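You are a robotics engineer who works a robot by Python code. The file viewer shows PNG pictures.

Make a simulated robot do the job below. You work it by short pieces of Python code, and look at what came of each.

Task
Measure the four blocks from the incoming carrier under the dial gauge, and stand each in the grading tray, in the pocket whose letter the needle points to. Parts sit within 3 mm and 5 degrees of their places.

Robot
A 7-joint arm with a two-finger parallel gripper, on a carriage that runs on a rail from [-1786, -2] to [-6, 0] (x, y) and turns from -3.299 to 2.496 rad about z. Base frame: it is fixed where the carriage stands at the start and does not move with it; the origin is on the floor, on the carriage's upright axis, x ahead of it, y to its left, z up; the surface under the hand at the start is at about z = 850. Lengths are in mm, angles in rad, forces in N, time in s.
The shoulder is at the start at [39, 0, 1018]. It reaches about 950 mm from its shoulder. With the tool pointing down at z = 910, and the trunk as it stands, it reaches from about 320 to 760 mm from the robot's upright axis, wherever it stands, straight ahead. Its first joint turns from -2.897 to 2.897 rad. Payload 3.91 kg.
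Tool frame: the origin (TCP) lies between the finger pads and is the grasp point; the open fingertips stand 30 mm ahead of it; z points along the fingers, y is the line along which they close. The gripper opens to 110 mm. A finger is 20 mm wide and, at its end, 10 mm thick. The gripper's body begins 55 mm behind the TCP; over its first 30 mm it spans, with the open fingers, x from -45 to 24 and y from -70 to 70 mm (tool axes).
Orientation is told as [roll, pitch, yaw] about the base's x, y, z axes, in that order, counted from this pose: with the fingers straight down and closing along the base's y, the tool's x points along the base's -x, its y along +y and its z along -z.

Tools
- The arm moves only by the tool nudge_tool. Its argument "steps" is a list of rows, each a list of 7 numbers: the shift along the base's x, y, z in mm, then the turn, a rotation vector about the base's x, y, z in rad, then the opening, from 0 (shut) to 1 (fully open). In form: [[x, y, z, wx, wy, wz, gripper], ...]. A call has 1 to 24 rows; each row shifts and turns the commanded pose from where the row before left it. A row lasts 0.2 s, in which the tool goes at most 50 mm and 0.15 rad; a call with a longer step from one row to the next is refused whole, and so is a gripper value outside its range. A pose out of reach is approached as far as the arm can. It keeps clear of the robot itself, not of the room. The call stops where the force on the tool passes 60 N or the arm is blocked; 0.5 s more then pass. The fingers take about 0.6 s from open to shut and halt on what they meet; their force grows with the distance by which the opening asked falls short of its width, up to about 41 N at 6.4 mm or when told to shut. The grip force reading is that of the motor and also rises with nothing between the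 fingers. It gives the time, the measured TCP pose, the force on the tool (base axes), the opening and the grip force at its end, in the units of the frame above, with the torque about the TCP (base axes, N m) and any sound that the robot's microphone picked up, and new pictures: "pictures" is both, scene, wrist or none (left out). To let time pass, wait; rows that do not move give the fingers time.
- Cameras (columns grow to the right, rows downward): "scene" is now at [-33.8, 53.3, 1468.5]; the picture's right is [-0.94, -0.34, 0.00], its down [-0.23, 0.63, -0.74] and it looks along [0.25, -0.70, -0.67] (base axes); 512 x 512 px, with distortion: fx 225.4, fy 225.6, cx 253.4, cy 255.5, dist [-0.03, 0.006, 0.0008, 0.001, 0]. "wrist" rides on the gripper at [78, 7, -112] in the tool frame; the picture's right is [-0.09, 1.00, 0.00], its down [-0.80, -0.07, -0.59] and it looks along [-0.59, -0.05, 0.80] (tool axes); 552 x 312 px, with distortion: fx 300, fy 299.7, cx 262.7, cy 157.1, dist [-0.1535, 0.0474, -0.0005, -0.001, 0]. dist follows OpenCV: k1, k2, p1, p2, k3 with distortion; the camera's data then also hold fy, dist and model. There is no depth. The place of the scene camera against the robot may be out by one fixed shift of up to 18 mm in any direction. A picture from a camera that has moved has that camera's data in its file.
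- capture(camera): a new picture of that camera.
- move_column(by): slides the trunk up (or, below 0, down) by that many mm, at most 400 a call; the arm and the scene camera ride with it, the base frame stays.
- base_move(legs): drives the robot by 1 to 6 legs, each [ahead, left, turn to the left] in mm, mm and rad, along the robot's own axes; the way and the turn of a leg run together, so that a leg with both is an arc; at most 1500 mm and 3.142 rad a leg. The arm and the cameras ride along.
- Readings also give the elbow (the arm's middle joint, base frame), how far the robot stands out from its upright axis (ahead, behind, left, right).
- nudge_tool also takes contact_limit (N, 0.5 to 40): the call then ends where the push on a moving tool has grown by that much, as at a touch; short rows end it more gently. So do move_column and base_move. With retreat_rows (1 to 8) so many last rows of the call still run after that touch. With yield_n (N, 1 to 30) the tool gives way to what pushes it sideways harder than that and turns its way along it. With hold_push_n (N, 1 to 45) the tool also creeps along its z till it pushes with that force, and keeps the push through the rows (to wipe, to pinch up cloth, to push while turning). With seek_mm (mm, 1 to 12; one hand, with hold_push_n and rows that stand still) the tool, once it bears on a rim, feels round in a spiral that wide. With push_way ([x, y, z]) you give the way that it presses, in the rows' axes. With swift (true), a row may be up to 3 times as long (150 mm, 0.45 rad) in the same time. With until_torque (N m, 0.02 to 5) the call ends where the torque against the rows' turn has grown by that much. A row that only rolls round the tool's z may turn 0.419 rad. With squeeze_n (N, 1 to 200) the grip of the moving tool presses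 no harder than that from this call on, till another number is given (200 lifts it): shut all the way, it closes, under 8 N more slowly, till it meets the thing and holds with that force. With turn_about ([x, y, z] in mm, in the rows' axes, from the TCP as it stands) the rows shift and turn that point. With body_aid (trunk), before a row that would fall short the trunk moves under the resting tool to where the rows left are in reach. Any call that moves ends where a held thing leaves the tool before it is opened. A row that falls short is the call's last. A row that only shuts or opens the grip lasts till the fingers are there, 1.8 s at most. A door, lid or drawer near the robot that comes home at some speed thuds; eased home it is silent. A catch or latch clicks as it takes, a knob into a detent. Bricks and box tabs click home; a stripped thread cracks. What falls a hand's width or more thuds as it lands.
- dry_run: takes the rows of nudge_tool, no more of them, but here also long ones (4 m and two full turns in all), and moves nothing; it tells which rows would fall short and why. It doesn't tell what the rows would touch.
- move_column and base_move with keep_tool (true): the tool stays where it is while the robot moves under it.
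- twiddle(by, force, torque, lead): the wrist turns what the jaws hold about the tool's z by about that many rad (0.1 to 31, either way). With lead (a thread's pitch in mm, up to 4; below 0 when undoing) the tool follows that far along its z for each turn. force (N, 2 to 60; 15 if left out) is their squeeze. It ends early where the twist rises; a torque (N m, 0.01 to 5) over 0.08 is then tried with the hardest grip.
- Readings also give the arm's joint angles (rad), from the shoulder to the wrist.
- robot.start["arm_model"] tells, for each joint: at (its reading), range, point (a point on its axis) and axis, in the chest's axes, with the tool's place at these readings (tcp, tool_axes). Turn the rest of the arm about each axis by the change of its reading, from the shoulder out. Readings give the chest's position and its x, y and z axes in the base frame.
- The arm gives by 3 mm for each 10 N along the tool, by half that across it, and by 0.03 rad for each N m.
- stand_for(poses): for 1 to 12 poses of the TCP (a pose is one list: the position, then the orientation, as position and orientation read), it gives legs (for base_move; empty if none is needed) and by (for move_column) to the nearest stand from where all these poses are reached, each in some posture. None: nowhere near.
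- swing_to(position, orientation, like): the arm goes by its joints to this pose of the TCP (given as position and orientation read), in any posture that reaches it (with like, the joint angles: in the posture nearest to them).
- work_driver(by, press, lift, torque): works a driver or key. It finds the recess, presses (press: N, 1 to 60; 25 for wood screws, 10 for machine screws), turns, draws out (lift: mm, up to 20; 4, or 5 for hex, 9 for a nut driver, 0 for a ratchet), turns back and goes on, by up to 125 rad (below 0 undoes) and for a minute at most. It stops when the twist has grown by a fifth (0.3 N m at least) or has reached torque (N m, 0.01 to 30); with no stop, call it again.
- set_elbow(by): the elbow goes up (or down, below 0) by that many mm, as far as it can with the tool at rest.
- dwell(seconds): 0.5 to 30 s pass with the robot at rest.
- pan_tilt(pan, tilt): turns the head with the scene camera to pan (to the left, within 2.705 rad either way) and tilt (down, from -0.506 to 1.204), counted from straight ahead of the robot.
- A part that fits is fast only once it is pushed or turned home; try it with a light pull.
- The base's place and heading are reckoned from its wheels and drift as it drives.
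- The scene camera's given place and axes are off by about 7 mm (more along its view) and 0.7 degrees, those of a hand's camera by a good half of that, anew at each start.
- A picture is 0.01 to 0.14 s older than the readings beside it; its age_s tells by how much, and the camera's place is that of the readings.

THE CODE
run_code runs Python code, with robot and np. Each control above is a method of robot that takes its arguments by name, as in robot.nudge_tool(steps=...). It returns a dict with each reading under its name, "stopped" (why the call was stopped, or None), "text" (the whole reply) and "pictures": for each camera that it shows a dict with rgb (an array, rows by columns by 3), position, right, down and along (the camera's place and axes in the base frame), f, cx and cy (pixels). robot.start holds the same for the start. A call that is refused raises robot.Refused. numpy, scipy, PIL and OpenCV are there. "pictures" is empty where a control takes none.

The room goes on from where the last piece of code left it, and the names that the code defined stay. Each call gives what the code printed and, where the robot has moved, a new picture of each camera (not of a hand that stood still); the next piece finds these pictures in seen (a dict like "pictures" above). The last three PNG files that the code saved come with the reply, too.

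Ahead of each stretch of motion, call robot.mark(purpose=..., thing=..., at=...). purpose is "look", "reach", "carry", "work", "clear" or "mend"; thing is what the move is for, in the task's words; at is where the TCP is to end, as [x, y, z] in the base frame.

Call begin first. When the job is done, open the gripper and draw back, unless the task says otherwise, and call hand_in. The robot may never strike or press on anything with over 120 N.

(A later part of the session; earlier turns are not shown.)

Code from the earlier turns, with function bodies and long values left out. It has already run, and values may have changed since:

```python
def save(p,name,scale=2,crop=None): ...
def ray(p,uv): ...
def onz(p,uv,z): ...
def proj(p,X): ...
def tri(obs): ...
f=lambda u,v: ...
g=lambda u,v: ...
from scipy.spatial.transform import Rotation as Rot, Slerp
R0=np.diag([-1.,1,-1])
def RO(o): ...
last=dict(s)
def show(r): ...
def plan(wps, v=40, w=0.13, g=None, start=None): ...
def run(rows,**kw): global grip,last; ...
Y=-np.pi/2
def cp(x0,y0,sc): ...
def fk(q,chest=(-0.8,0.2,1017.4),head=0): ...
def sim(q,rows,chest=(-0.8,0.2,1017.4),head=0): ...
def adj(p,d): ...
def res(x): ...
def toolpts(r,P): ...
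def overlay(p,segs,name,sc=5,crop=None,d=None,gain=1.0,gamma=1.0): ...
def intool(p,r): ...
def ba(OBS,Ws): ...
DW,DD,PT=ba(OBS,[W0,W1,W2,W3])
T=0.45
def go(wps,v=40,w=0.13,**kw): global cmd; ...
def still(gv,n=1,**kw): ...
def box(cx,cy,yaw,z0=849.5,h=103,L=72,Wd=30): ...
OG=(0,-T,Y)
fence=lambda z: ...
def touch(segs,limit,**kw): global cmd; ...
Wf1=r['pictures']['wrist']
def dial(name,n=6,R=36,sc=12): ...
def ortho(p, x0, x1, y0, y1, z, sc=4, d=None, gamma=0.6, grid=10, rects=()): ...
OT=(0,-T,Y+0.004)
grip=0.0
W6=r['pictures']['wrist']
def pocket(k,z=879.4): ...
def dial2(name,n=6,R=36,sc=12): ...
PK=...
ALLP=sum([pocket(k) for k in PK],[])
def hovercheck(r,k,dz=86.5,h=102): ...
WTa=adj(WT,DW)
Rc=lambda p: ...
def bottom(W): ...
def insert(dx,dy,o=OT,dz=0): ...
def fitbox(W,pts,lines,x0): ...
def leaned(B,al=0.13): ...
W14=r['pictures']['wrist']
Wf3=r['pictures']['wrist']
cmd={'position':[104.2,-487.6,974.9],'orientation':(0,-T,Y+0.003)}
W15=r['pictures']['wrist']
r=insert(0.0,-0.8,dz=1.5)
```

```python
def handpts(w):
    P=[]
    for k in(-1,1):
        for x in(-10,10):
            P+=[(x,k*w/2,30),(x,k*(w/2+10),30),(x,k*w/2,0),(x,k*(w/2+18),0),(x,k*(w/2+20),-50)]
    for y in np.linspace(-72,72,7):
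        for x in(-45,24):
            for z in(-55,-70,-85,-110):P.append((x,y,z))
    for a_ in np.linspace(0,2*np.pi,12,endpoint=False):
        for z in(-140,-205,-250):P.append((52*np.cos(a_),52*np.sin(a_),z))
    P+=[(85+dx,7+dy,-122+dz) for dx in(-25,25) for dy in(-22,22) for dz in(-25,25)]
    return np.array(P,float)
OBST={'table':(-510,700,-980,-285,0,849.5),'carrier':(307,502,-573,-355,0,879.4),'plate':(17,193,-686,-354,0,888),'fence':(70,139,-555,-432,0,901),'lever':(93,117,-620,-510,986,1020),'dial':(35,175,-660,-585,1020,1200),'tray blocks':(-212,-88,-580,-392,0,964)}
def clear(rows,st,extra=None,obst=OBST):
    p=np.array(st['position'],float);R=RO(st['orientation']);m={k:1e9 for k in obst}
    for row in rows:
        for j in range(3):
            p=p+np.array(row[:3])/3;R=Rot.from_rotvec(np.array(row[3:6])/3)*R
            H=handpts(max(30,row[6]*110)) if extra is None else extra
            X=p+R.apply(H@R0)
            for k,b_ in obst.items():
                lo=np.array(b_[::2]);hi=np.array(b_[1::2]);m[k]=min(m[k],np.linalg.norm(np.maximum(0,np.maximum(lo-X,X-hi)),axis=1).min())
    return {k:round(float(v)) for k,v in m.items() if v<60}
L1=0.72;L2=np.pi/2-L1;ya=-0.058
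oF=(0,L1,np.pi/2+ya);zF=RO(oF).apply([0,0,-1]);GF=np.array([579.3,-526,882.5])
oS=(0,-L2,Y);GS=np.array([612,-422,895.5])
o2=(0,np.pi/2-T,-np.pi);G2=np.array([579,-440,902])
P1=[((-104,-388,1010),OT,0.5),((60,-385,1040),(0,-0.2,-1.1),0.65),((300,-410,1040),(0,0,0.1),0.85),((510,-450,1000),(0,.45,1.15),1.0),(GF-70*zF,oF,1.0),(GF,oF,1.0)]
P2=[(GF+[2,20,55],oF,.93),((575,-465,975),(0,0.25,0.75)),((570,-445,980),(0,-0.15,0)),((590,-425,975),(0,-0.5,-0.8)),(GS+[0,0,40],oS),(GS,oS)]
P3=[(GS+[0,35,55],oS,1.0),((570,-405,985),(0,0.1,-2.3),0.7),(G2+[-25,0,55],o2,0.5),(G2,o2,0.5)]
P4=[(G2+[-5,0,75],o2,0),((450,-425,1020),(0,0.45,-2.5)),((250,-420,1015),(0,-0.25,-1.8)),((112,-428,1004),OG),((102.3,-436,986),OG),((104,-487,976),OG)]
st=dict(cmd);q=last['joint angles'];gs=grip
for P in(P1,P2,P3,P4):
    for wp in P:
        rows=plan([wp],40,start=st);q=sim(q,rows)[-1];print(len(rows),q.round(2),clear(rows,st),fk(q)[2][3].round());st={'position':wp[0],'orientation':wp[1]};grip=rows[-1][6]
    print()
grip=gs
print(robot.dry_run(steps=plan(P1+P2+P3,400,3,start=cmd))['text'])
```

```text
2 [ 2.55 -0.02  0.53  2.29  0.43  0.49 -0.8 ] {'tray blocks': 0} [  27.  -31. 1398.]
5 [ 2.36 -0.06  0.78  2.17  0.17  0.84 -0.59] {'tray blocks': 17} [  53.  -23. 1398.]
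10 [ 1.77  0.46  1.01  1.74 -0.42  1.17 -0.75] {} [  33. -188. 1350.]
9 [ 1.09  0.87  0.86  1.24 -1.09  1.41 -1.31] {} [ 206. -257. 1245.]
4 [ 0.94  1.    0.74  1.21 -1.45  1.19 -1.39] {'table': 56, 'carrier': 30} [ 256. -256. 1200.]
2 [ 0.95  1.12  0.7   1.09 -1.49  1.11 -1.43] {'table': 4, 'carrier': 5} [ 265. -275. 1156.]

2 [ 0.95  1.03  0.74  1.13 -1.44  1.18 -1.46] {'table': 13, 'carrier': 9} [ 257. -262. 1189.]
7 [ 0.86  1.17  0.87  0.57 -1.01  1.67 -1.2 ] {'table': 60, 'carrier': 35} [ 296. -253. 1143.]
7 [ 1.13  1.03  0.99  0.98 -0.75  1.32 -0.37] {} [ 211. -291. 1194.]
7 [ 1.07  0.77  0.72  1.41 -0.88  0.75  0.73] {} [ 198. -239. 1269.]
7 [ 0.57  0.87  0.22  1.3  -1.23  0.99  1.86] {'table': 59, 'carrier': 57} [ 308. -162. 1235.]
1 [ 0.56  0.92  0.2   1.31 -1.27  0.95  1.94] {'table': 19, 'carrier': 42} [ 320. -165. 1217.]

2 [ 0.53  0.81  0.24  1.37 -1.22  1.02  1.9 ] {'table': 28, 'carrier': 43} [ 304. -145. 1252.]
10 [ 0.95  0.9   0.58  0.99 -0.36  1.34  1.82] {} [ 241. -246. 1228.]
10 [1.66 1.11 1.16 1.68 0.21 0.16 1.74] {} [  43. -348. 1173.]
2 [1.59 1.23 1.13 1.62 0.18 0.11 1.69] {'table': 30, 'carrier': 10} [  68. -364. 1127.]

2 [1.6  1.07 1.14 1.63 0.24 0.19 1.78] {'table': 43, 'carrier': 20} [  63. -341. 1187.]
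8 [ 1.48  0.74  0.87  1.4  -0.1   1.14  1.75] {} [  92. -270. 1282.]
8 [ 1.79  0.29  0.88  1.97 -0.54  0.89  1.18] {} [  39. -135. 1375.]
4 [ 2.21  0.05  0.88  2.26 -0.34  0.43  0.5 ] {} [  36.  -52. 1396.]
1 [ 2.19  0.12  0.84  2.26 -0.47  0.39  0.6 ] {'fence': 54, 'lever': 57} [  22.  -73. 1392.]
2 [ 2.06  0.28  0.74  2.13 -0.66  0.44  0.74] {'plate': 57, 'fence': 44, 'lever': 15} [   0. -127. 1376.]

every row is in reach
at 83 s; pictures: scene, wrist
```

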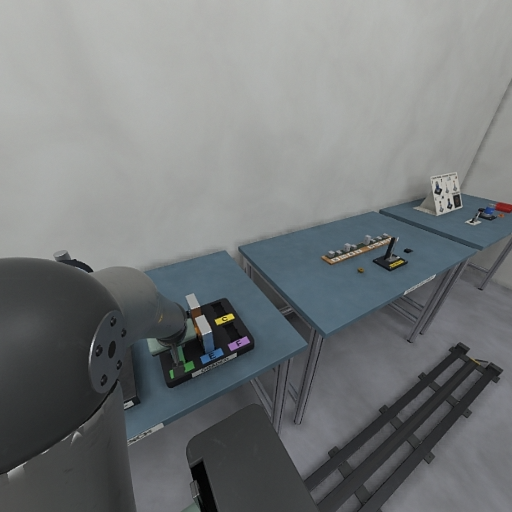

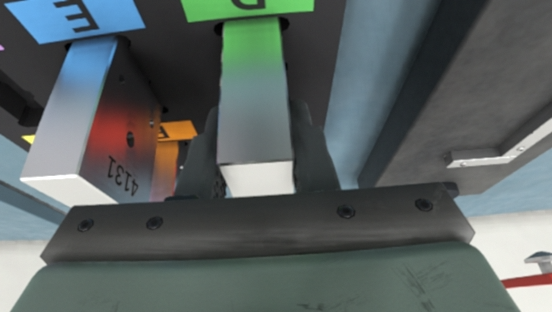

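```python
robot.mark(purpose='clear',thing='third block',at=[-104,-388,1010])
r=still(0.45)
r=go(P1[:1],v=32,pictures='wrist');W16=r['pictures']['wrist']
robot.mark(purpose='reach',thing='fourth block, lying flat',at=[float(v) for v in GF])
r=go(P1[1:4],v=40,pictures='wrist');W17=robot.capture(camera='wrist')['pictures']['wrist']
flat=lambda cx,cy,ya,L:box(cx,cy,ya,h=30,L=L,Wd=70)
overlay(W17,flat(578.7,-537,ya,102),'a.png',2.5);overlay(W16,ALLP+box(*PK['D'],Y,z0=858.5,h=105,L=70),'b.png',2.5)
```

```text
{'stopped': None, 't': 83.2, 'position': [-103.9, -413.0, 947.7], 'orientation': [-0.005, -0.449, -1.563], 'force': [0.4, -0.7, -0.3], 'ft_torque': [0.01, -0.01, -0.01], 'gripper_width': 50.1, 'gripper_force': 0.1, 'joint angles': [2.464, 0.182, 0.513, 2.3, 0.305, 0.279, -0.689], 'elbow': [-29.6, -77.2, 1384.5]}
{'stopped': None, 't': 84.4, 'position': [-103.0, -387.1, 1008.6], 'orientation': [0.003, -0.456, -1.57], 'force': [-0.1, -0.1, -0.5], 'ft_torque': [-0.02, -0.02, 0.0], 'gripper_width': 55.9, 'gripper_force': 0.0, 'joint angles': [2.531, -0.017, 0.504, 2.295, 0.45, 0.49, -0.815], 'elbow': [28.6, -32.6, 1397.2]}
{'stopped': None, 't': 89.7, 'position': [510.9, -449.0, 999.9], 'orientation': [0.002, 0.45, 1.147], 'force': [0.3, 0.6, -0.7], 'ft_torque': [0.02, 0.01, -0.03], 'gripper_width': 107.9, 'gripper_force': 0.0, 'joint angles': [1.061, 0.855, 0.813, 1.223, -1.056, 1.398, -1.319], 'elbow': [211.4, -248.5, 1248.2]}
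at 90 s; pictures: scene, wrist, a.png, b.png
```

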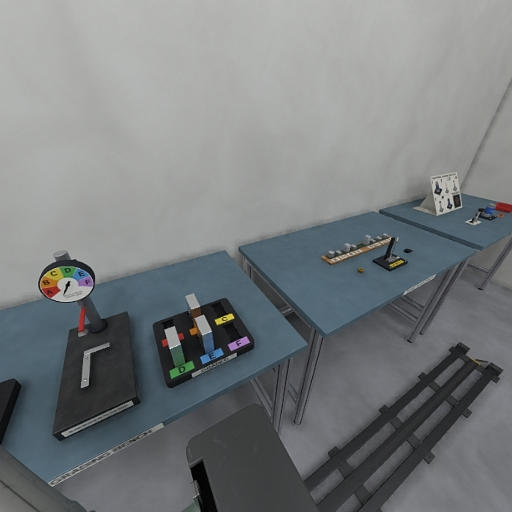

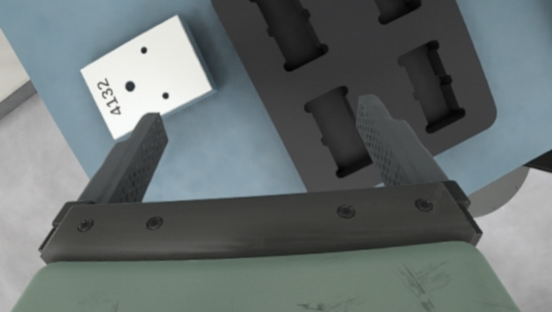

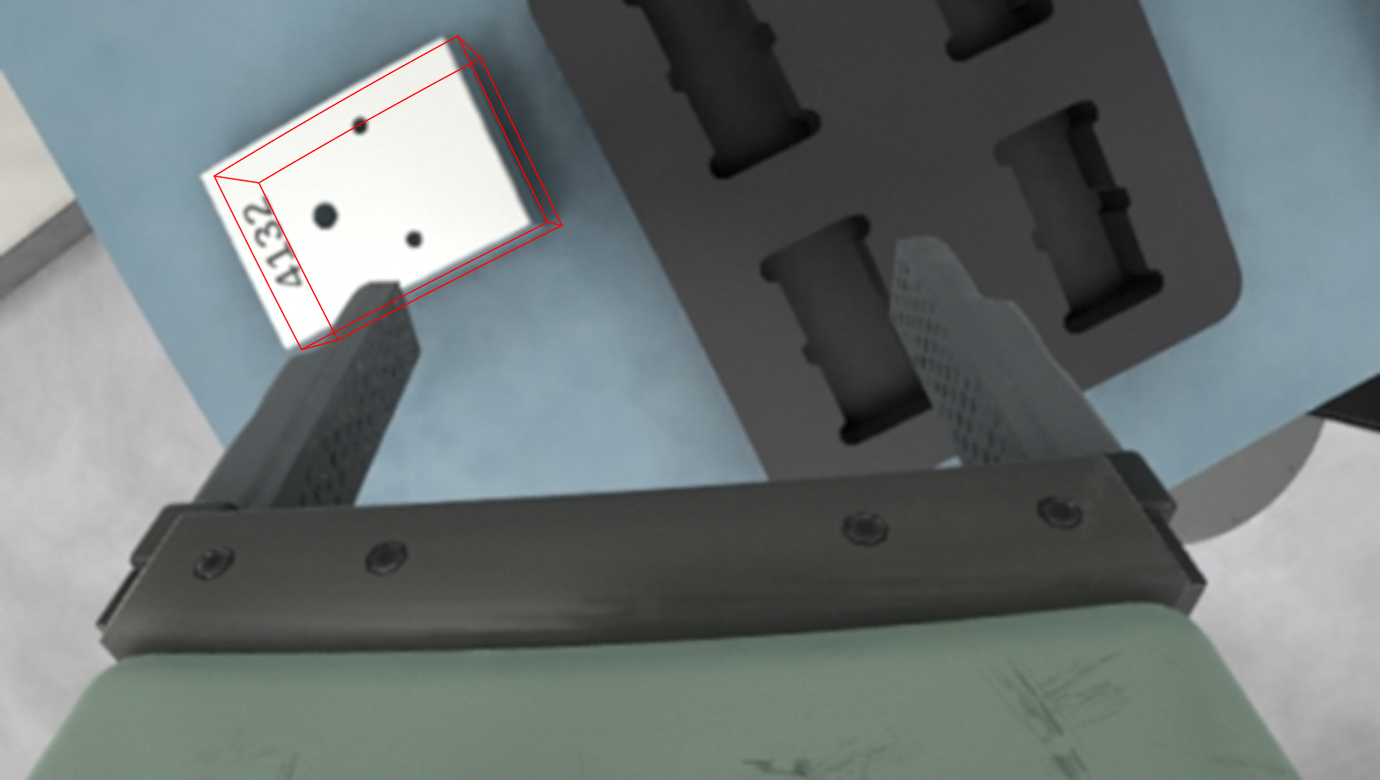

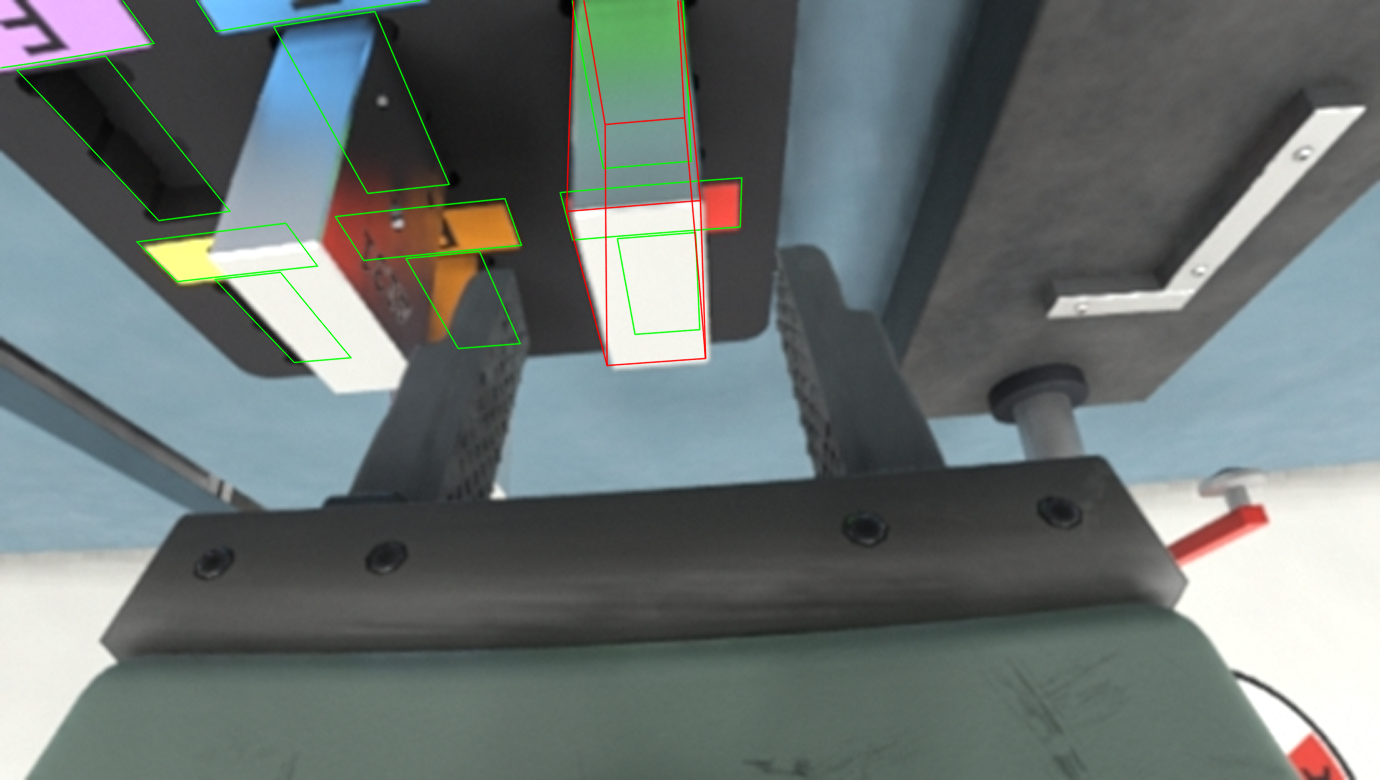

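```python
def fitflat(W,corners,z=879.0):
    P=onz(adj(W,DW),corners,z);e=P[2]+P[3]-P[0]-P[1];f_=P[0]+P[3]-P[1]-P[2]
    print(P,'len',np.linalg.norm(e)/2,'wid',np.linalg.norm(f_)/2,np.arctan2(e[1],e[0]),np.arctan2(f_[1],f_[0])-np.pi/2)
    return P.mean(0),(np.arctan2(e[1],e[0])*2+np.arctan2(f_[1],f_[0])-np.pi/2)/3
cF,ya=fitflat(W17,[g(531,222),g(444,37),g(200,176),g(286,350)]);print(cF,ya)
def flatgrip(cF,ya):
    oF=(0,L1,np.pi/2+ya);return np.array([cF[0]-11*np.sin(ya),cF[1]+11*np.cos(ya),883.0]),oF,RO(oF).apply([0,0,-1])
GF,oF,zF=flatgrip(cF,ya)
cmd={'position':[510.6,-449.3,999.7],'orientation':(0.001,0.45,1.148)}
robot.mark(purpose='reach',thing='fourth block, lying flat',at=[float(v) for v in GF])
r=go([(GF-90*zF,oF,1.0),(GF-48*zF,oF,1.0)],v=28,pictures='wrist');W18=robot.capture(camera='wrist')['pictures']['wrist']
overlay(W18,flat(cF[0],cF[1],ya,102),'a.png',4,(100,0,440,210))
```

```text
[[ 534.813 -501.854  879.   ]
 [ 529.989 -571.152  879.   ]
 [ 632.659 -577.849  879.   ]
 [ 637.334 -507.733  879.   ]] len 102.78742487991106 wid 69.86890375486821 -0.06121743116573011 -0.06803216070503226
[ 583.699 -539.647  879.   ] -0.06348900767883081
{'stopped': None, 't': 91.4, 'position': [585.6, -496.9, 919.2], 'orientation': [-0.001, 0.723, 1.509], 'force': [0.1, 0.6, -0.4], 'ft_torque': [-0.03, 0.03, 0.01], 'gripper_width': 107.9, 'gripper_force': 0.0, 'joint angles': [0.923, 1.042, 0.695, 1.138, -1.433, 1.157, -1.422], 'elbow': [264.5, -258.3, 1186.8]}
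at 91 s; pictures: scene, wrist, a.png
```

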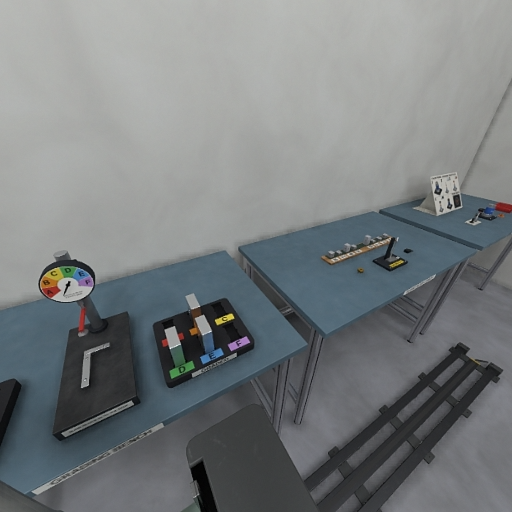

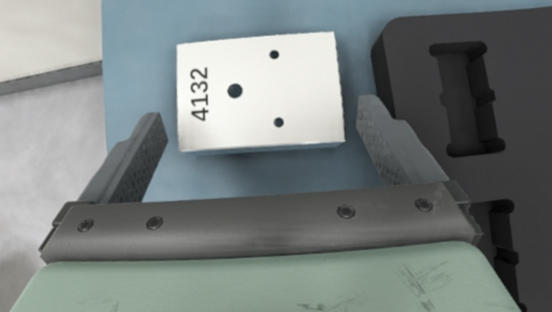

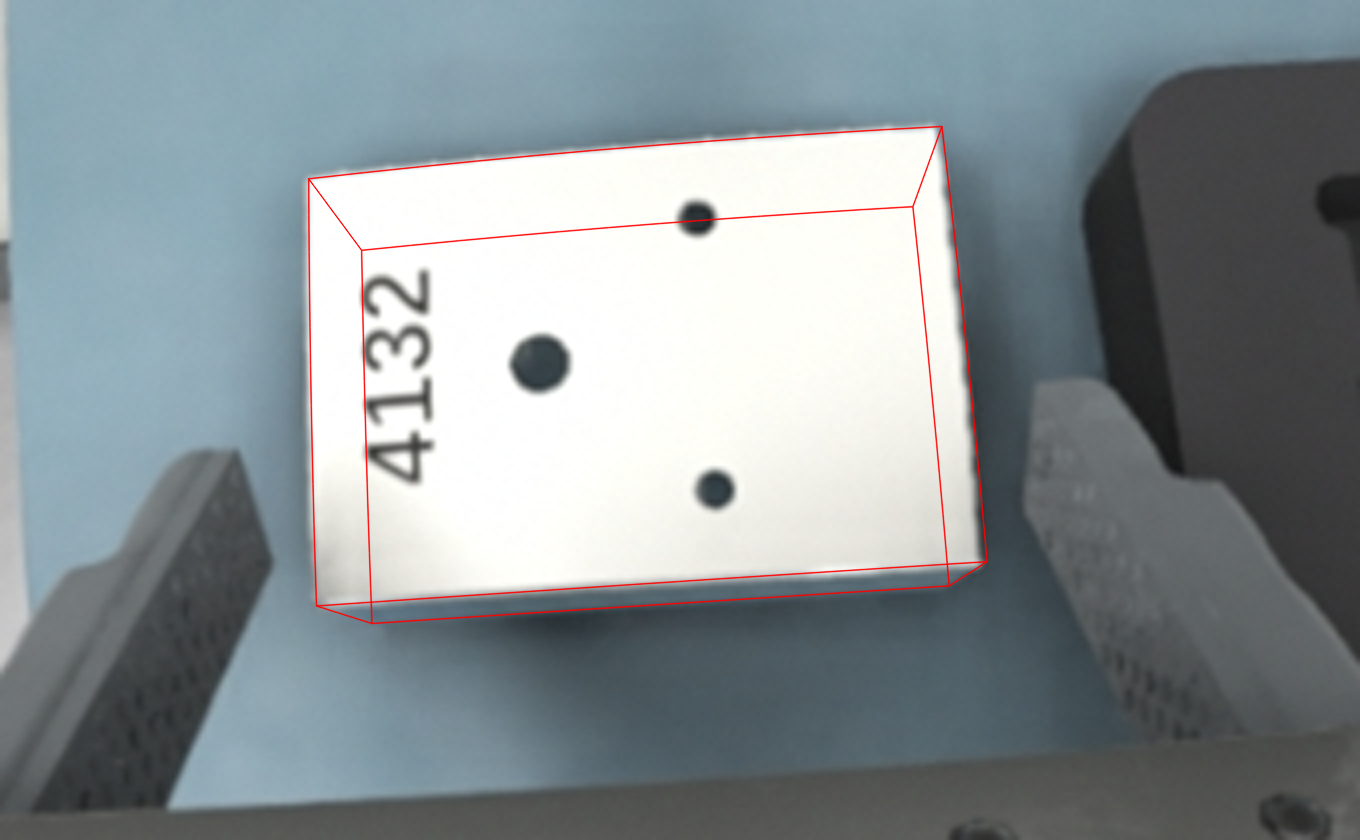

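```python
m_=cp(100,0,4)
cs=[m_(984,564),m_(941,125),m_(307,177),m_(316,610)]
c2,y2=fitflat(W18,cs)
def totool(W,P):
    p=adj(W,DW);return (np.array(P)-p['position'])@Rc(p)@Rc(WTa).T+WTa['position']
print(totool(W18,onz(adj(W18,DW),cs,879)))
# fingertips as seen, on the tool plane z=30
d=ray(WTa,[m_(238,450),m_(272,562),m_(1033,383),m_(1022,505)]);print(WTa['position']+d*((30-WTa['position'][2])/d[:,2:3]))
```

```text
[[ 535.343 -501.175  879.   ]
 [ 530.47  -571.779  879.   ]
 [ 632.693 -578.34   879.   ]
 [ 637.04  -507.328  879.   ]] len 102.15860037575537 wid 70.9580086368773 -0.06227226032253727 -0.06501588825101368
[[-21.283  49.717  33.579]
 [ 31.936  50.536  80.215]
 [ 32.469 -51.887  80.612]
 [-21.033 -52.158  33.727]]
[[  9.056 -54.941  30.   ]
 [ -9.467 -55.063  30.   ]
 [  9.708  53.371  30.   ]
 [ -9.21   53.492  30.   ]]
at 91 s; pictures: none, as the robot has not moved
```

```python
r=touch([(GF,oF,4.8)],6,pictures='wrist');Wa=r['pictures']['wrist']
if not r['stopped']:
    r=still(0,pictures='wrist');rgF=r;WgF=r['pictures']['wrist']
save(r['pictures']['wrist'],'a.png',2.5)
```

```text
{'stopped': None, 't': 94.0, 'position': [582.4, -529.4, 882.5], 'orientation': [-0.001, 0.723, 1.509], 'force': [0.7, 0.0, 0.3], 'ft_torque': [0.02, -0.01, -0.02], 'gripper_width': 107.9, 'gripper_force': 0.0, 'joint angles': [0.923, 1.126, 0.656, 1.052, -1.449, 1.101, -1.454], 'elbow': [273.5, -272.7, 1154.0]}
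{'stopped': None, 't': 95.0, 'position': [582.6, -529.1, 882.5], 'orientation': [-0.003, 0.723, 1.509], 'force': [-0.9, 0.6, -0.4], 'ft_torque': [-0.16, 0.16, -0.05], 'gripper_width': 103.7, 'gripper_force': 40.9, 'joint angles': [0.923, 1.126, 0.654, 1.052, -1.449, 1.1, -1.452], 'elbow': [273.7, -270.3, 1156.7]}
at 95 s; pictures: scene, wrist, a.png
```

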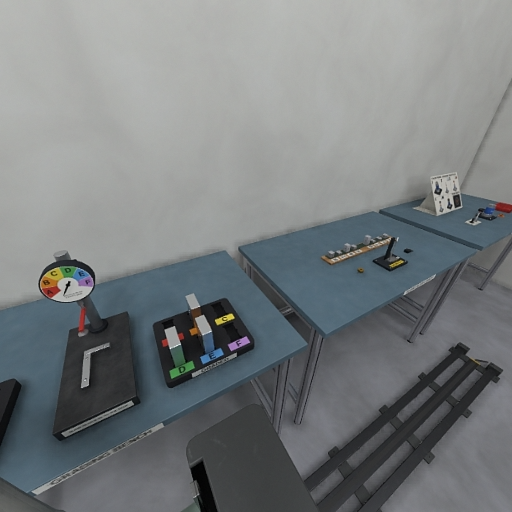

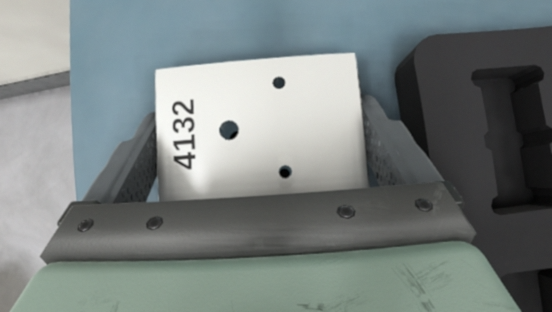

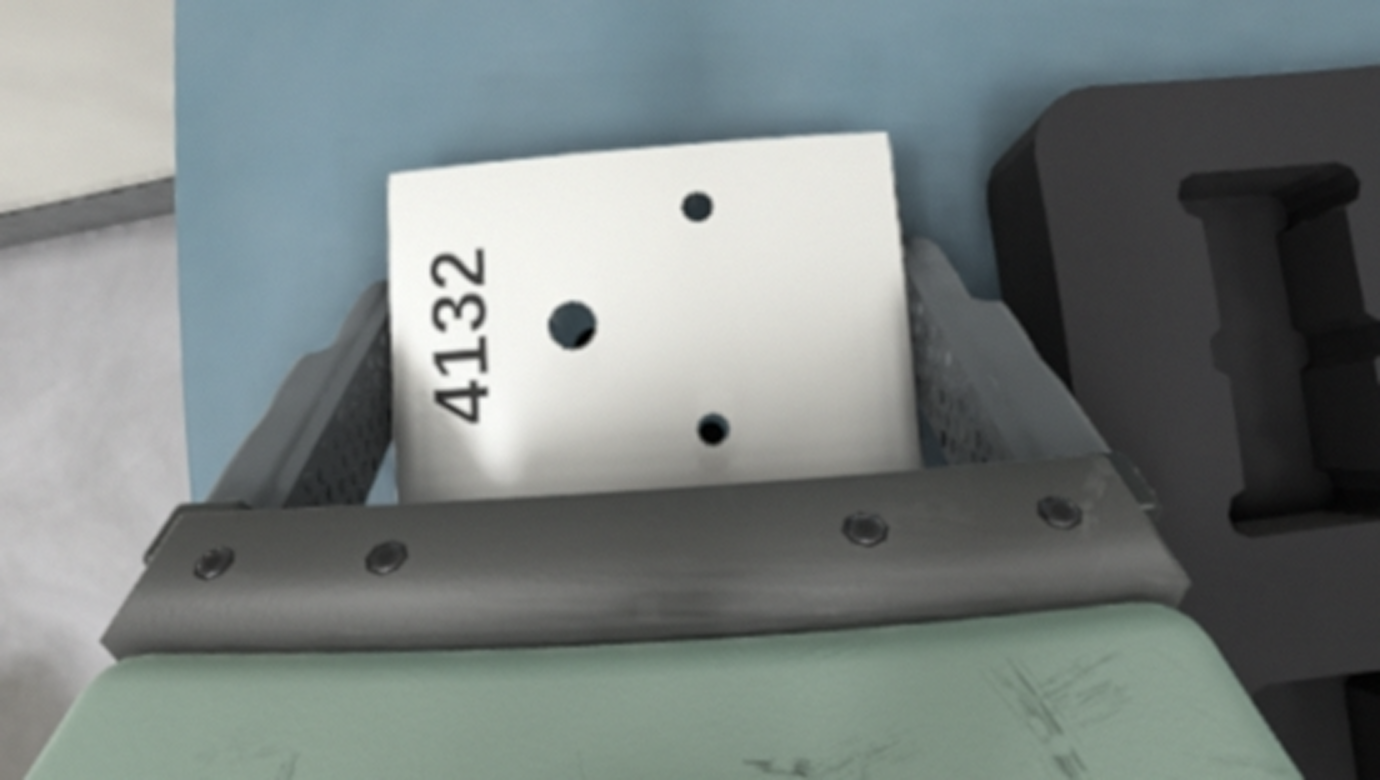

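```python
print('table edge',onz(adj(WgF,DW),[g(175,100),g(190,490)],849.5))
BW=np.array([p for sg in flat(cF[0],cF[1],ya,104)[:2] for p in sg[0][:4]])
BT=RO(oF).inv().apply(BW-[582.7,-529,882.6])@R0
GS=np.array([612,-422,895.2])
P2=[(GF+[2,18,55],oF),((562,-452,972),(0,0.25,0.75)),((562,-436,978),(0,-0.15,0)),((588,-424,968),(0,-0.5,-0.8)),(GS+[0,0,35],oS),(GS+[0,0,12],oS)]
rows=plan(P2,30,0.14,start=cmd);print(len(rows),clear(rows[2:],cmd,np.vstack([BT,handpts(104)])))
print(GS+RO(oS).apply(BT@R0))
tx=robot.dry_run(steps=plan(P2,100,0.4,start=cmd))['text'];print(tx);assert 'every row' in tx
robot.mark(purpose='carry',thing='fourth block, to stand it on its long edge',at=[float(v) for v in GS])
r=go(P2[:1],v=22,pictures='wrist');Wa=r['pictures']['wrist']
assert r['gripper_width']>100 and r['force'][2]<-4
r=go(P2[1:5],v=30,w=0.149,pictures='wrist') if len(plan(P2[1:5],30,.149,start=cmd))<=24 else None
print(len(plan(P2[1:5],30,.149,start=cmd)))
if r: save(np.hstack([WgF['rgb'][:210,130:400],Wa['rgb'][:210,130:400],r['pictures']['wrist']['rgb'][:210,130:400]]),'a.png',2)
```

```text
table edge [[ 703.633 -624.251  849.5  ]
 [ 703.509 -519.65   849.5  ]]
31 {'table': 0, 'carrier': 3}
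[[ 558.328 -455.1    919.638]
 [ 558.328 -455.1    849.638]
 [ 662.328 -455.1    849.638]
 [ 662.328 -455.1    919.638]
 [ 558.328 -425.1    919.638]
 [ 558.328 -425.1    849.638]
 [ 662.328 -425.1    849.638]
 [ 662.328 -425.1    919.638]]
every row is in reach
{'stopped': None, 't': 96.0, 'position': [584.0, -511.2, 938.4], 'orientation': [-0.001, 0.716, 1.51], 'force': [-0.4, 0.0, -5.0], 'ft_torque': [0.07, 0.03, 0.0], 'gripper_width': 103.7, 'gripper_force': 41.6, 'joint angles': [0.93, 1.037, 0.702, 1.086, -1.403, 1.168, -1.491], 'elbow': [261.5, -260.2, 1188.1]}
{'stopped': None, 't': 101.2, 'position': [611.0, -420.7, 927.4], 'orientation': [0.001, -0.851, -1.576], 'force': [-0.9, 0.2, -5.0], 'ft_torque': [0.1, -0.03, -0.03], 'gripper_width': 103.7, 'gripper_force': 41.3, 'joint angles': [0.494, 0.864, 0.096, 1.309, -1.152, 0.929, 1.854], 'elbow': [315.6, -145.2, 1239.3]}
35
at 101 s; pictures: scene, wrist, a.png
```

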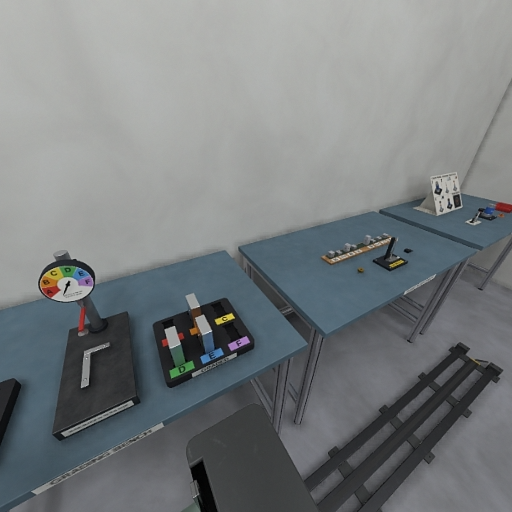

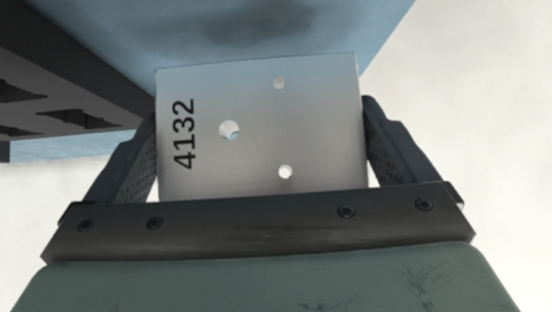

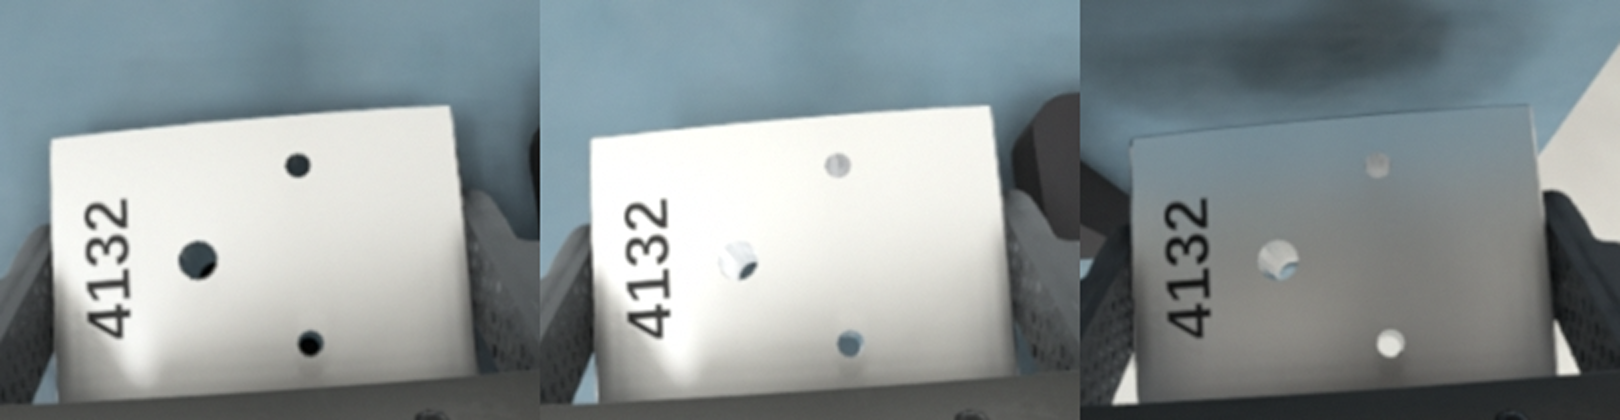

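```python
r=touch([(GS+[0,0,7],oS,5),(GS+[0,0,-4],oS,1.3)],5.5,pictures='wrist');rS=r;WS=r['pictures']['wrist']
assert r['stopped']
robot.mark(purpose='clear',thing='fourth block',at=[612,-385,950])
r=run([[0,0,-0.5,0,0,0,1.0],[0,0,0,0,0,0,1.0]],pictures='wrist');rS2=r
assert r['gripper_width']>107
r=go([(np.array(cmd['position'])+[0,38,52],oS,1.0)],v=22,pictures='wrist');W19=robot.capture(camera='wrist')['pictures']['wrist']
cS=np.mean([rS['position'],rS2['position']],0)+[0,-18,0];print(cS)
edge=lambda cx,cy,ya:box(cx,cy,ya,h=70,L=103.7,Wd=30)
overlay(W19,edge(cS[0],cS[1],-0.004),'a.png',2.5)
```

```text
{'stopped': "stopped in row 13: the force on the tool changed by as much as was asked; the commanded pose now lies on the row's line, as far along as the tool got", 't': 104.3, 'position': [609.4, -422.4, 896.3], 'orientation': [-0.007, -0.85, -1.57], 'force': [-0.2, 0.4, -3.2], 'ft_torque': [0.07, 0.16, -0.05], 'gripper_width': 103.7, 'gripper_force': 41.3, 'joint angles': [0.496, 0.911, 0.098, 1.316, -1.194, 0.906, 1.911], 'elbow': [325.2, -151.9, 1219.3]}
{'stopped': None, 't': 105.0, 'position': [609.6, -422.6, 895.8], 'orientation': [-0.007, -0.85, -1.57], 'force': [0.2, 0.8, 0.5], 'ft_torque': [0.0, 0.02, 0.0], 'gripper_width': 110.2, 'gripper_force': 0.0, 'joint angles': [0.496, 0.913, 0.098, 1.314, -1.194, 0.906, 1.911], 'elbow': [324.8, -149.6, 1219.5]}
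{'stopped': None, 't': 106.1, 'position': [609.7, -383.7, 948.1], 'orientation': [-0.007, -0.85, -1.57], 'force': [0.4, -0.2, -0.3], 'ft_torque': [-0.05, 0.0, 0.0], 'gripper_width': 110.2, 'gripper_force': 0.0, 'joint angles': [0.452, 0.799, 0.113, 1.375, -1.143, 0.974, 1.88], 'elbow': [307.1, -124.9, 1255.4]}
[ 609.5  -440.5   896.05]
at 106 s; pictures: scene, wrist, a.png
```

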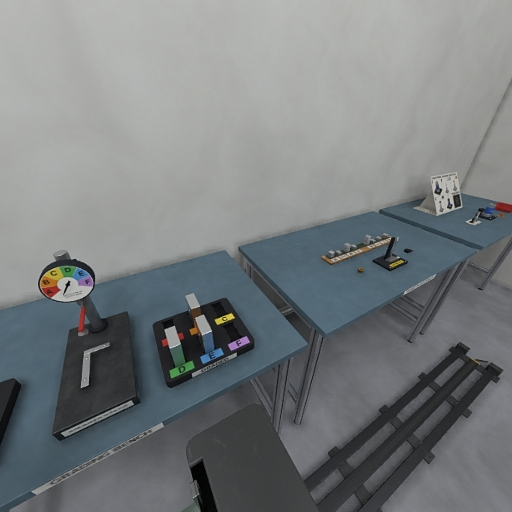

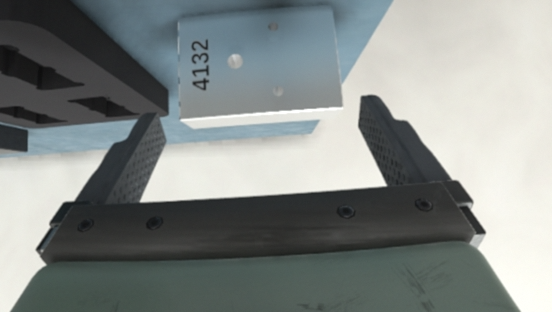

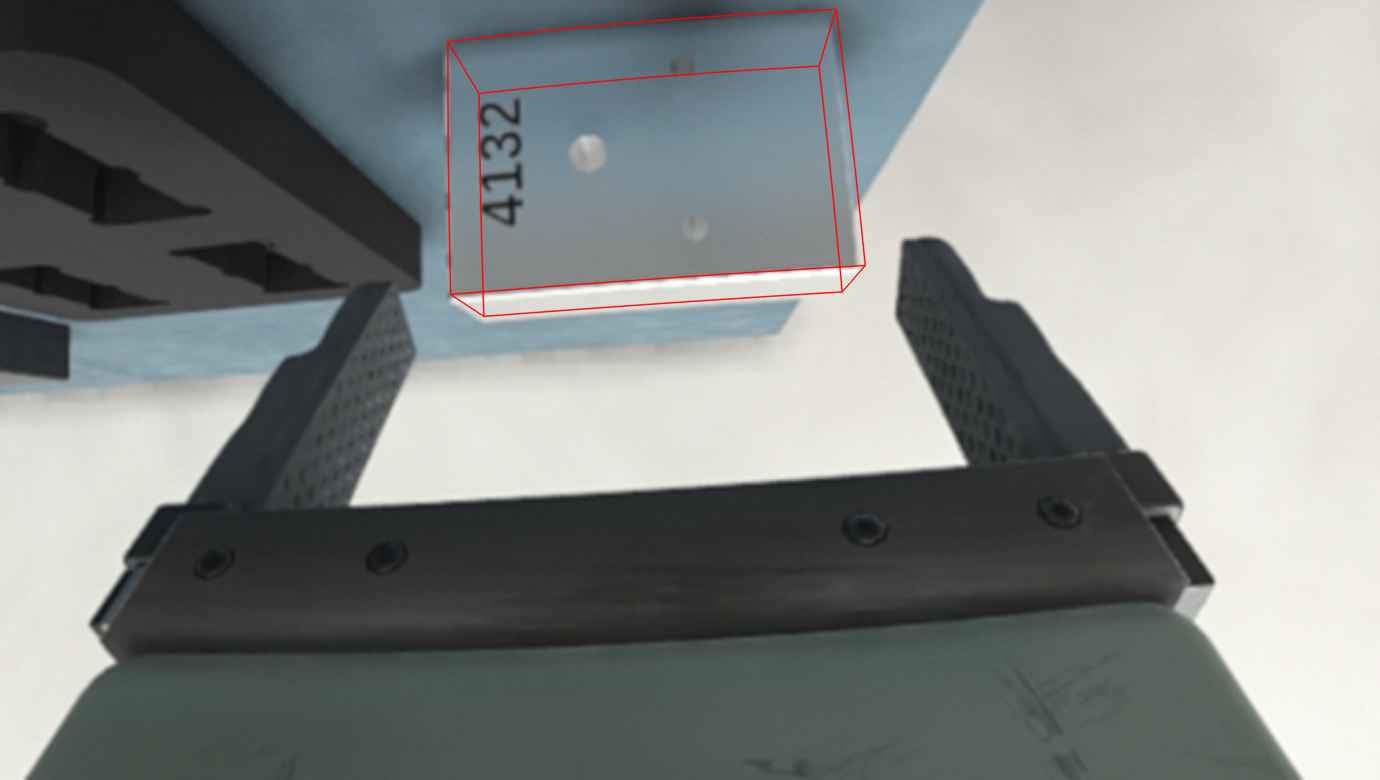

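```python
G2=np.array([574.1,-441,902.5]);o2=(0,np.pi/2-T,-np.pi)
cmd={'position':[609.6,-384.2,948],'orientation':(-0.005,-0.85,-1.57)}
P3=[((580,-400,985),(0,0.1,-2.3),0.65),(G2+[-22,0,50],o2,0.52)]
ob=dict(OBST,block=(556,662,-457,-425,0,920))
rows=plan(P3,35,0.14,start=cmd);print(len(rows),clear(rows,cmd,obst=ob))
tx=robot.dry_run(steps=plan(P3+[(G2,o2)],35,0.14,start=cmd))['text'];print(tx);assert 'every row' in tx
print([fk(q)[2][3].round().tolist() for q in sim(last['joint angles'],rows)[::3]])
assert min(clear(rows,cmd,obst=ob).values())>8
robot.mark(purpose='reach',thing='fourth block',at=[float(v) for v in G2])
r=go(P3,v=35,w=0.14,pictures='wrist');W20=robot.capture(camera='wrist')['pictures']['wrist']
overlay(W20,edge(608.7,-441,-0.002),'a.png',2.5)
```

```text
19 {'carrier': 57, 'block': 15}
every row is in reach
[[303.0, -138.0, 1256.0], [286.0, -174.0, 1250.0], [270.0, -210.0, 1238.0], [237.0, -241.0, 1238.0], [180.0, -263.0, 1255.0], [121.0, -294.0, 1247.0], [47.0, -345.0, 1180.0]]
{'stopped': None, 't': 110.4, 'position': [551.9, -440.0, 952.7], 'orientation': [0.0, 1.121, 3.137], 'force': [0.1, -0.1, 0.0], 'ft_torque': [0.0, 0.04, 0.01], 'gripper_width': 56.9, 'gripper_force': 0.1, 'joint angles': [1.646, 1.086, 1.127, 1.681, 0.398, 0.168, 1.58], 'elbow': [48.2, -343.2, 1181.4]}
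at 110 s; pictures: scene, wrist, a.png
```

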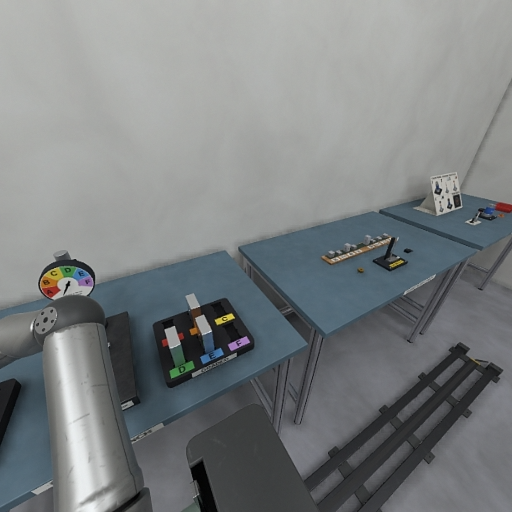

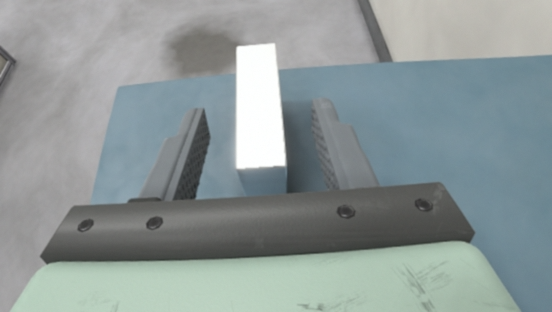

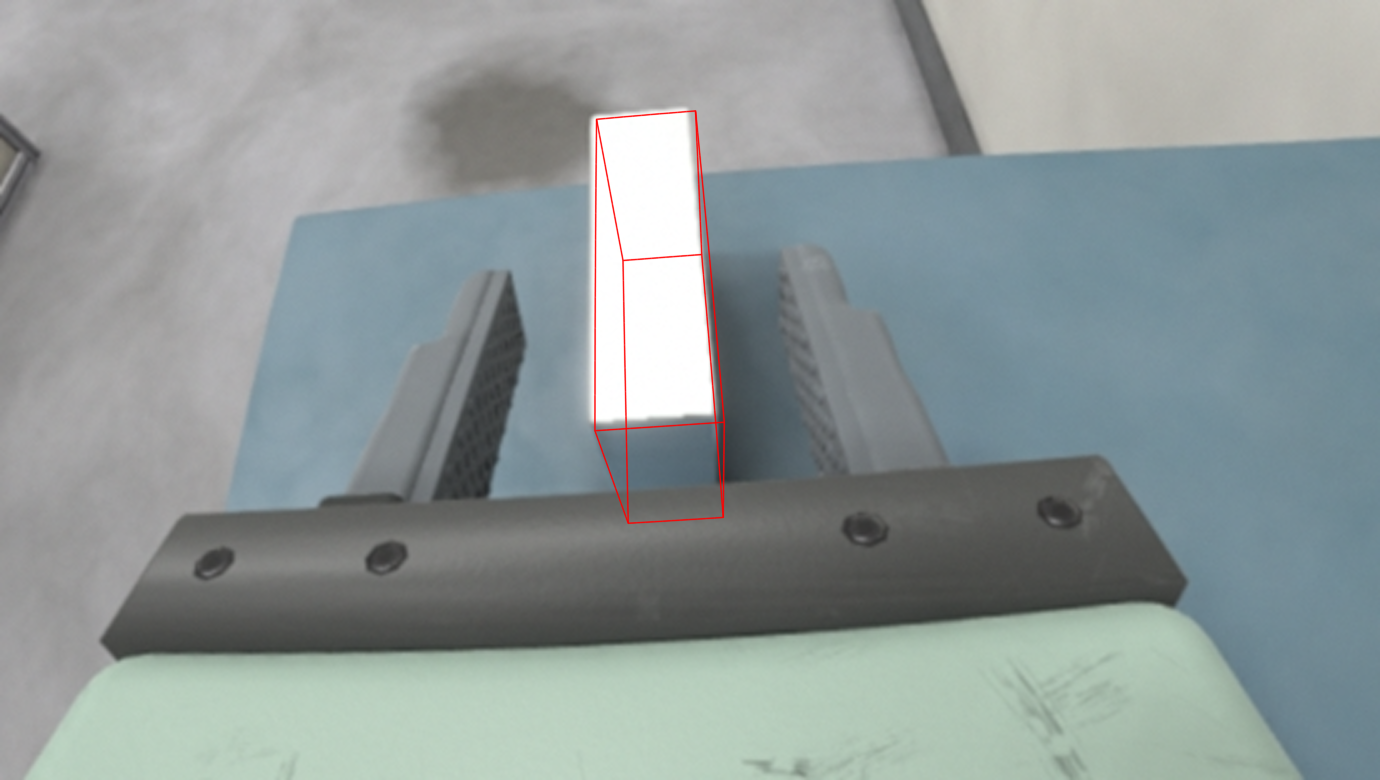

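```python
G2=np.array([575.4,-440.3,902.3])
r=touch([(G2,o2,4.9)],6,pictures='wrist')
assert not r['stopped']
r=still(0,pictures='wrist');Wg4=r['pictures']['wrist'];rg4=r
save(np.hstack([Wg4['rgb'][:210,170:350],W6['rgb'][:210,170:350]]),'a.png',4)
P4=[(G2+[-5,0,70],o2,0),((450,-425,1020),(0,0.45,-2.5)),((250,-420,1015),(0,-0.25,-1.8)),((112,-428,1004),OG),((102.3,-432,997),OG),((102.3,-436,986),OG)]
BT4=RO(o2).inv().apply(np.array([p for sg in edge(610,-440.3,0)[:2] for p in sg[0][:4]])-G2)@R0
st=dict(cmd);q=last['joint angles']
for wp in P4:
    rows=plan([wp],36,.14,start=st);q=sim(q,rows)[-1];print(len(rows),q.round(2),clear(rows,st,np.vstack([BT4,handpts(30)])),fk(q)[2][3].round());st={'position':wp[0],'orientation':wp[1]}
print(robot.dry_run(steps=plan(P4,100,0.4,start=cmd))['text'])
```

```text
{'stopped': None, 't': 113.2, 'position': [575.0, -439.4, 901.5], 'orientation': [-0.001, 1.118, 3.14], 'force': [0.1, -0.6, -0.6], 'ft_torque': [0.01, -0.03, -0.02], 'gripper_width': 56.9, 'gripper_force': 0.0, 'joint angles': [1.583, 1.208, 1.105, 1.627, 0.374, 0.119, 1.518], 'elbow': [68.4, -360.1, 1136.9]}
{'stopped': None, 't': 113.7, 'position': [575.1, -439.3, 901.6], 'orientation': [0.002, 1.118, -3.139], 'force': [-1.7, 1.3, 0.6], 'ft_torque': [-0.02, 0.02, 0.03], 'gripper_width': 29.7, 'gripper_force': 42.0, 'joint angles': [1.581, 1.208, 1.105, 1.625, 0.374, 0.12, 1.518], 'elbow': [68.6, -361.7, 1135.6]}
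2 [1.59 1.04 1.1  1.63 0.43 0.2  1.61] {'table': 12, 'carrier': 18} [  66. -337. 1195.]
7 [1.41 0.69 0.73 1.4  0.01 1.14 1.69] {'carrier': 41} [ 107. -256. 1292.]
7 [ 1.64  0.25  0.7   1.97 -0.46  0.87  1.12] {'carrier': 36, 'plate': 47} [  55. -123. 1378.]
4 [ 1.98  0.04  0.63  2.26 -0.29  0.43  0.46] {'plate': 30, 'fence': 17, 'lever': 29} [  42.  -50. 1396.]
1 [ 1.99  0.06  0.62  2.26 -0.31  0.41  0.45] {'plate': 23, 'fence': 10, 'lever': 25} [  38.  -57. 1395.]
1 [ 1.97  0.09  0.61  2.26 -0.38  0.38  0.52] {'table': 50, 'plate': 12, 'fence': 0, 'lever': 21} [  33.  -69. 1393.]
every row is in reach
at 114 s; pictures: scene, wrist, a.png
```

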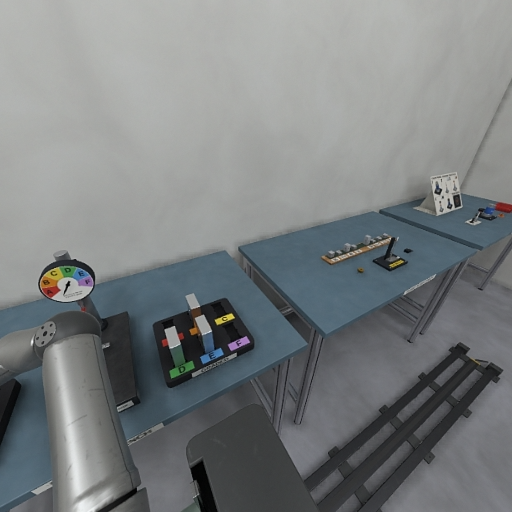

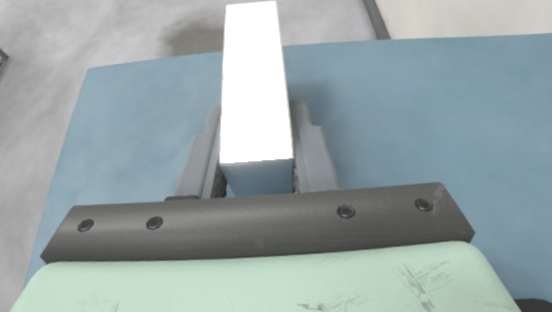

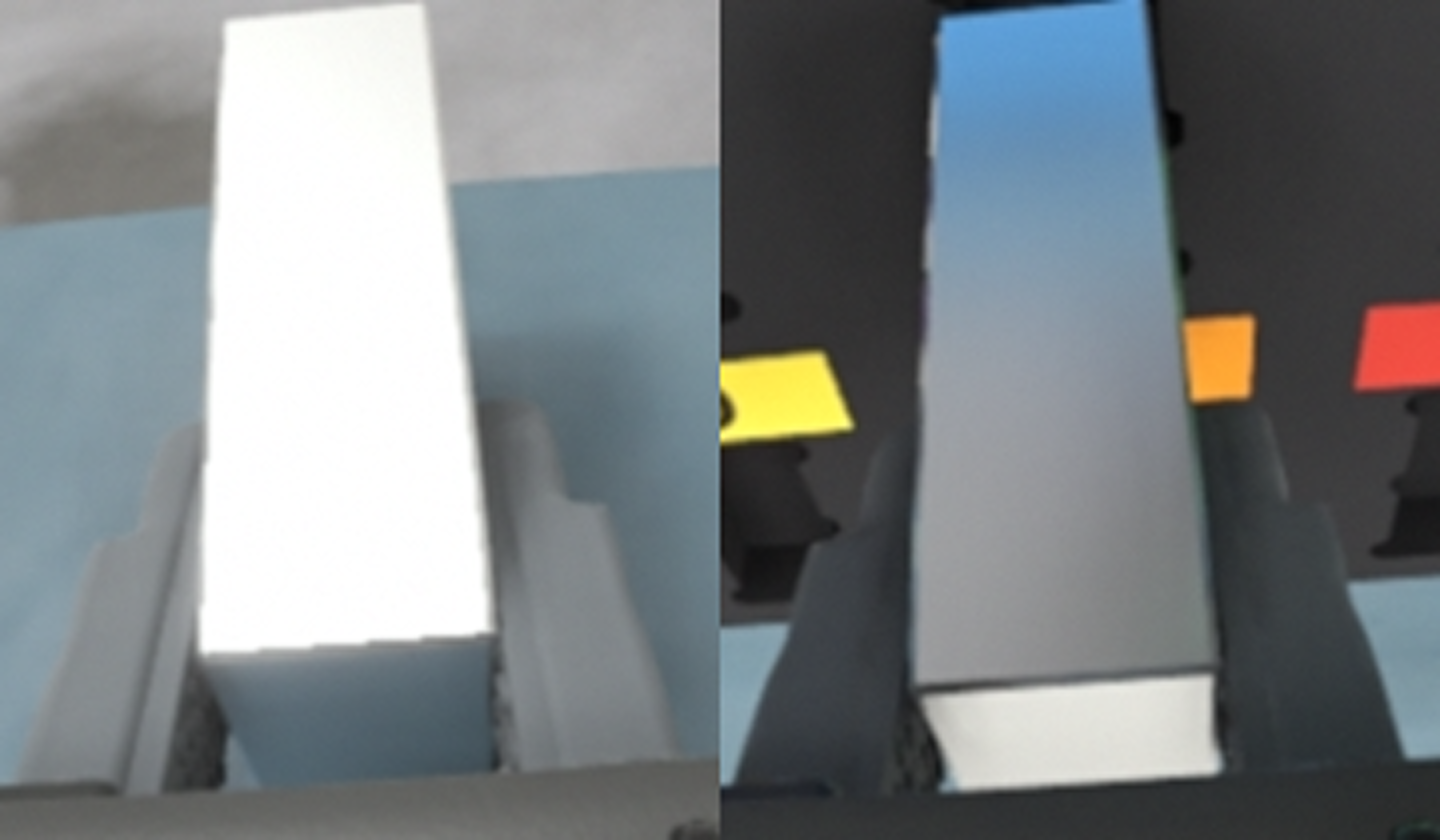

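```python
robot.mark(purpose='carry',thing='fourth block',at=[102.3,-436,986])
r=go(P4,v=35,w=0.135,pictures='wrist');W21=r['pictures']['wrist']
overlay(W21,fence(900.7),'a.png',2.5);print(bottom(W21))
save(np.hstack([W21['rgb'][:210,170:350],W14['rgb'][:210,170:350]]),'b.png',4)
```

```text
{'stopped': None, 't': 119.1, 'position': [99.9, -435.6, 985.5], 'orientation': [0.006, -0.448, -1.572], 'force': [-0.3, -0.6, -5.4], 'ft_torque': [0.12, 0.0, -0.04], 'gripper_width': 29.9, 'gripper_force': 41.1, 'joint angles': [2.028, 0.098, 0.661, 2.262, -0.377, 0.38, 0.51], 'elbow': [30.3, -71.5, 1394.2]}
[ 102.276 -453.89   899.235]
at 119 s; pictures: scene, wrist, a.png, b.png
```

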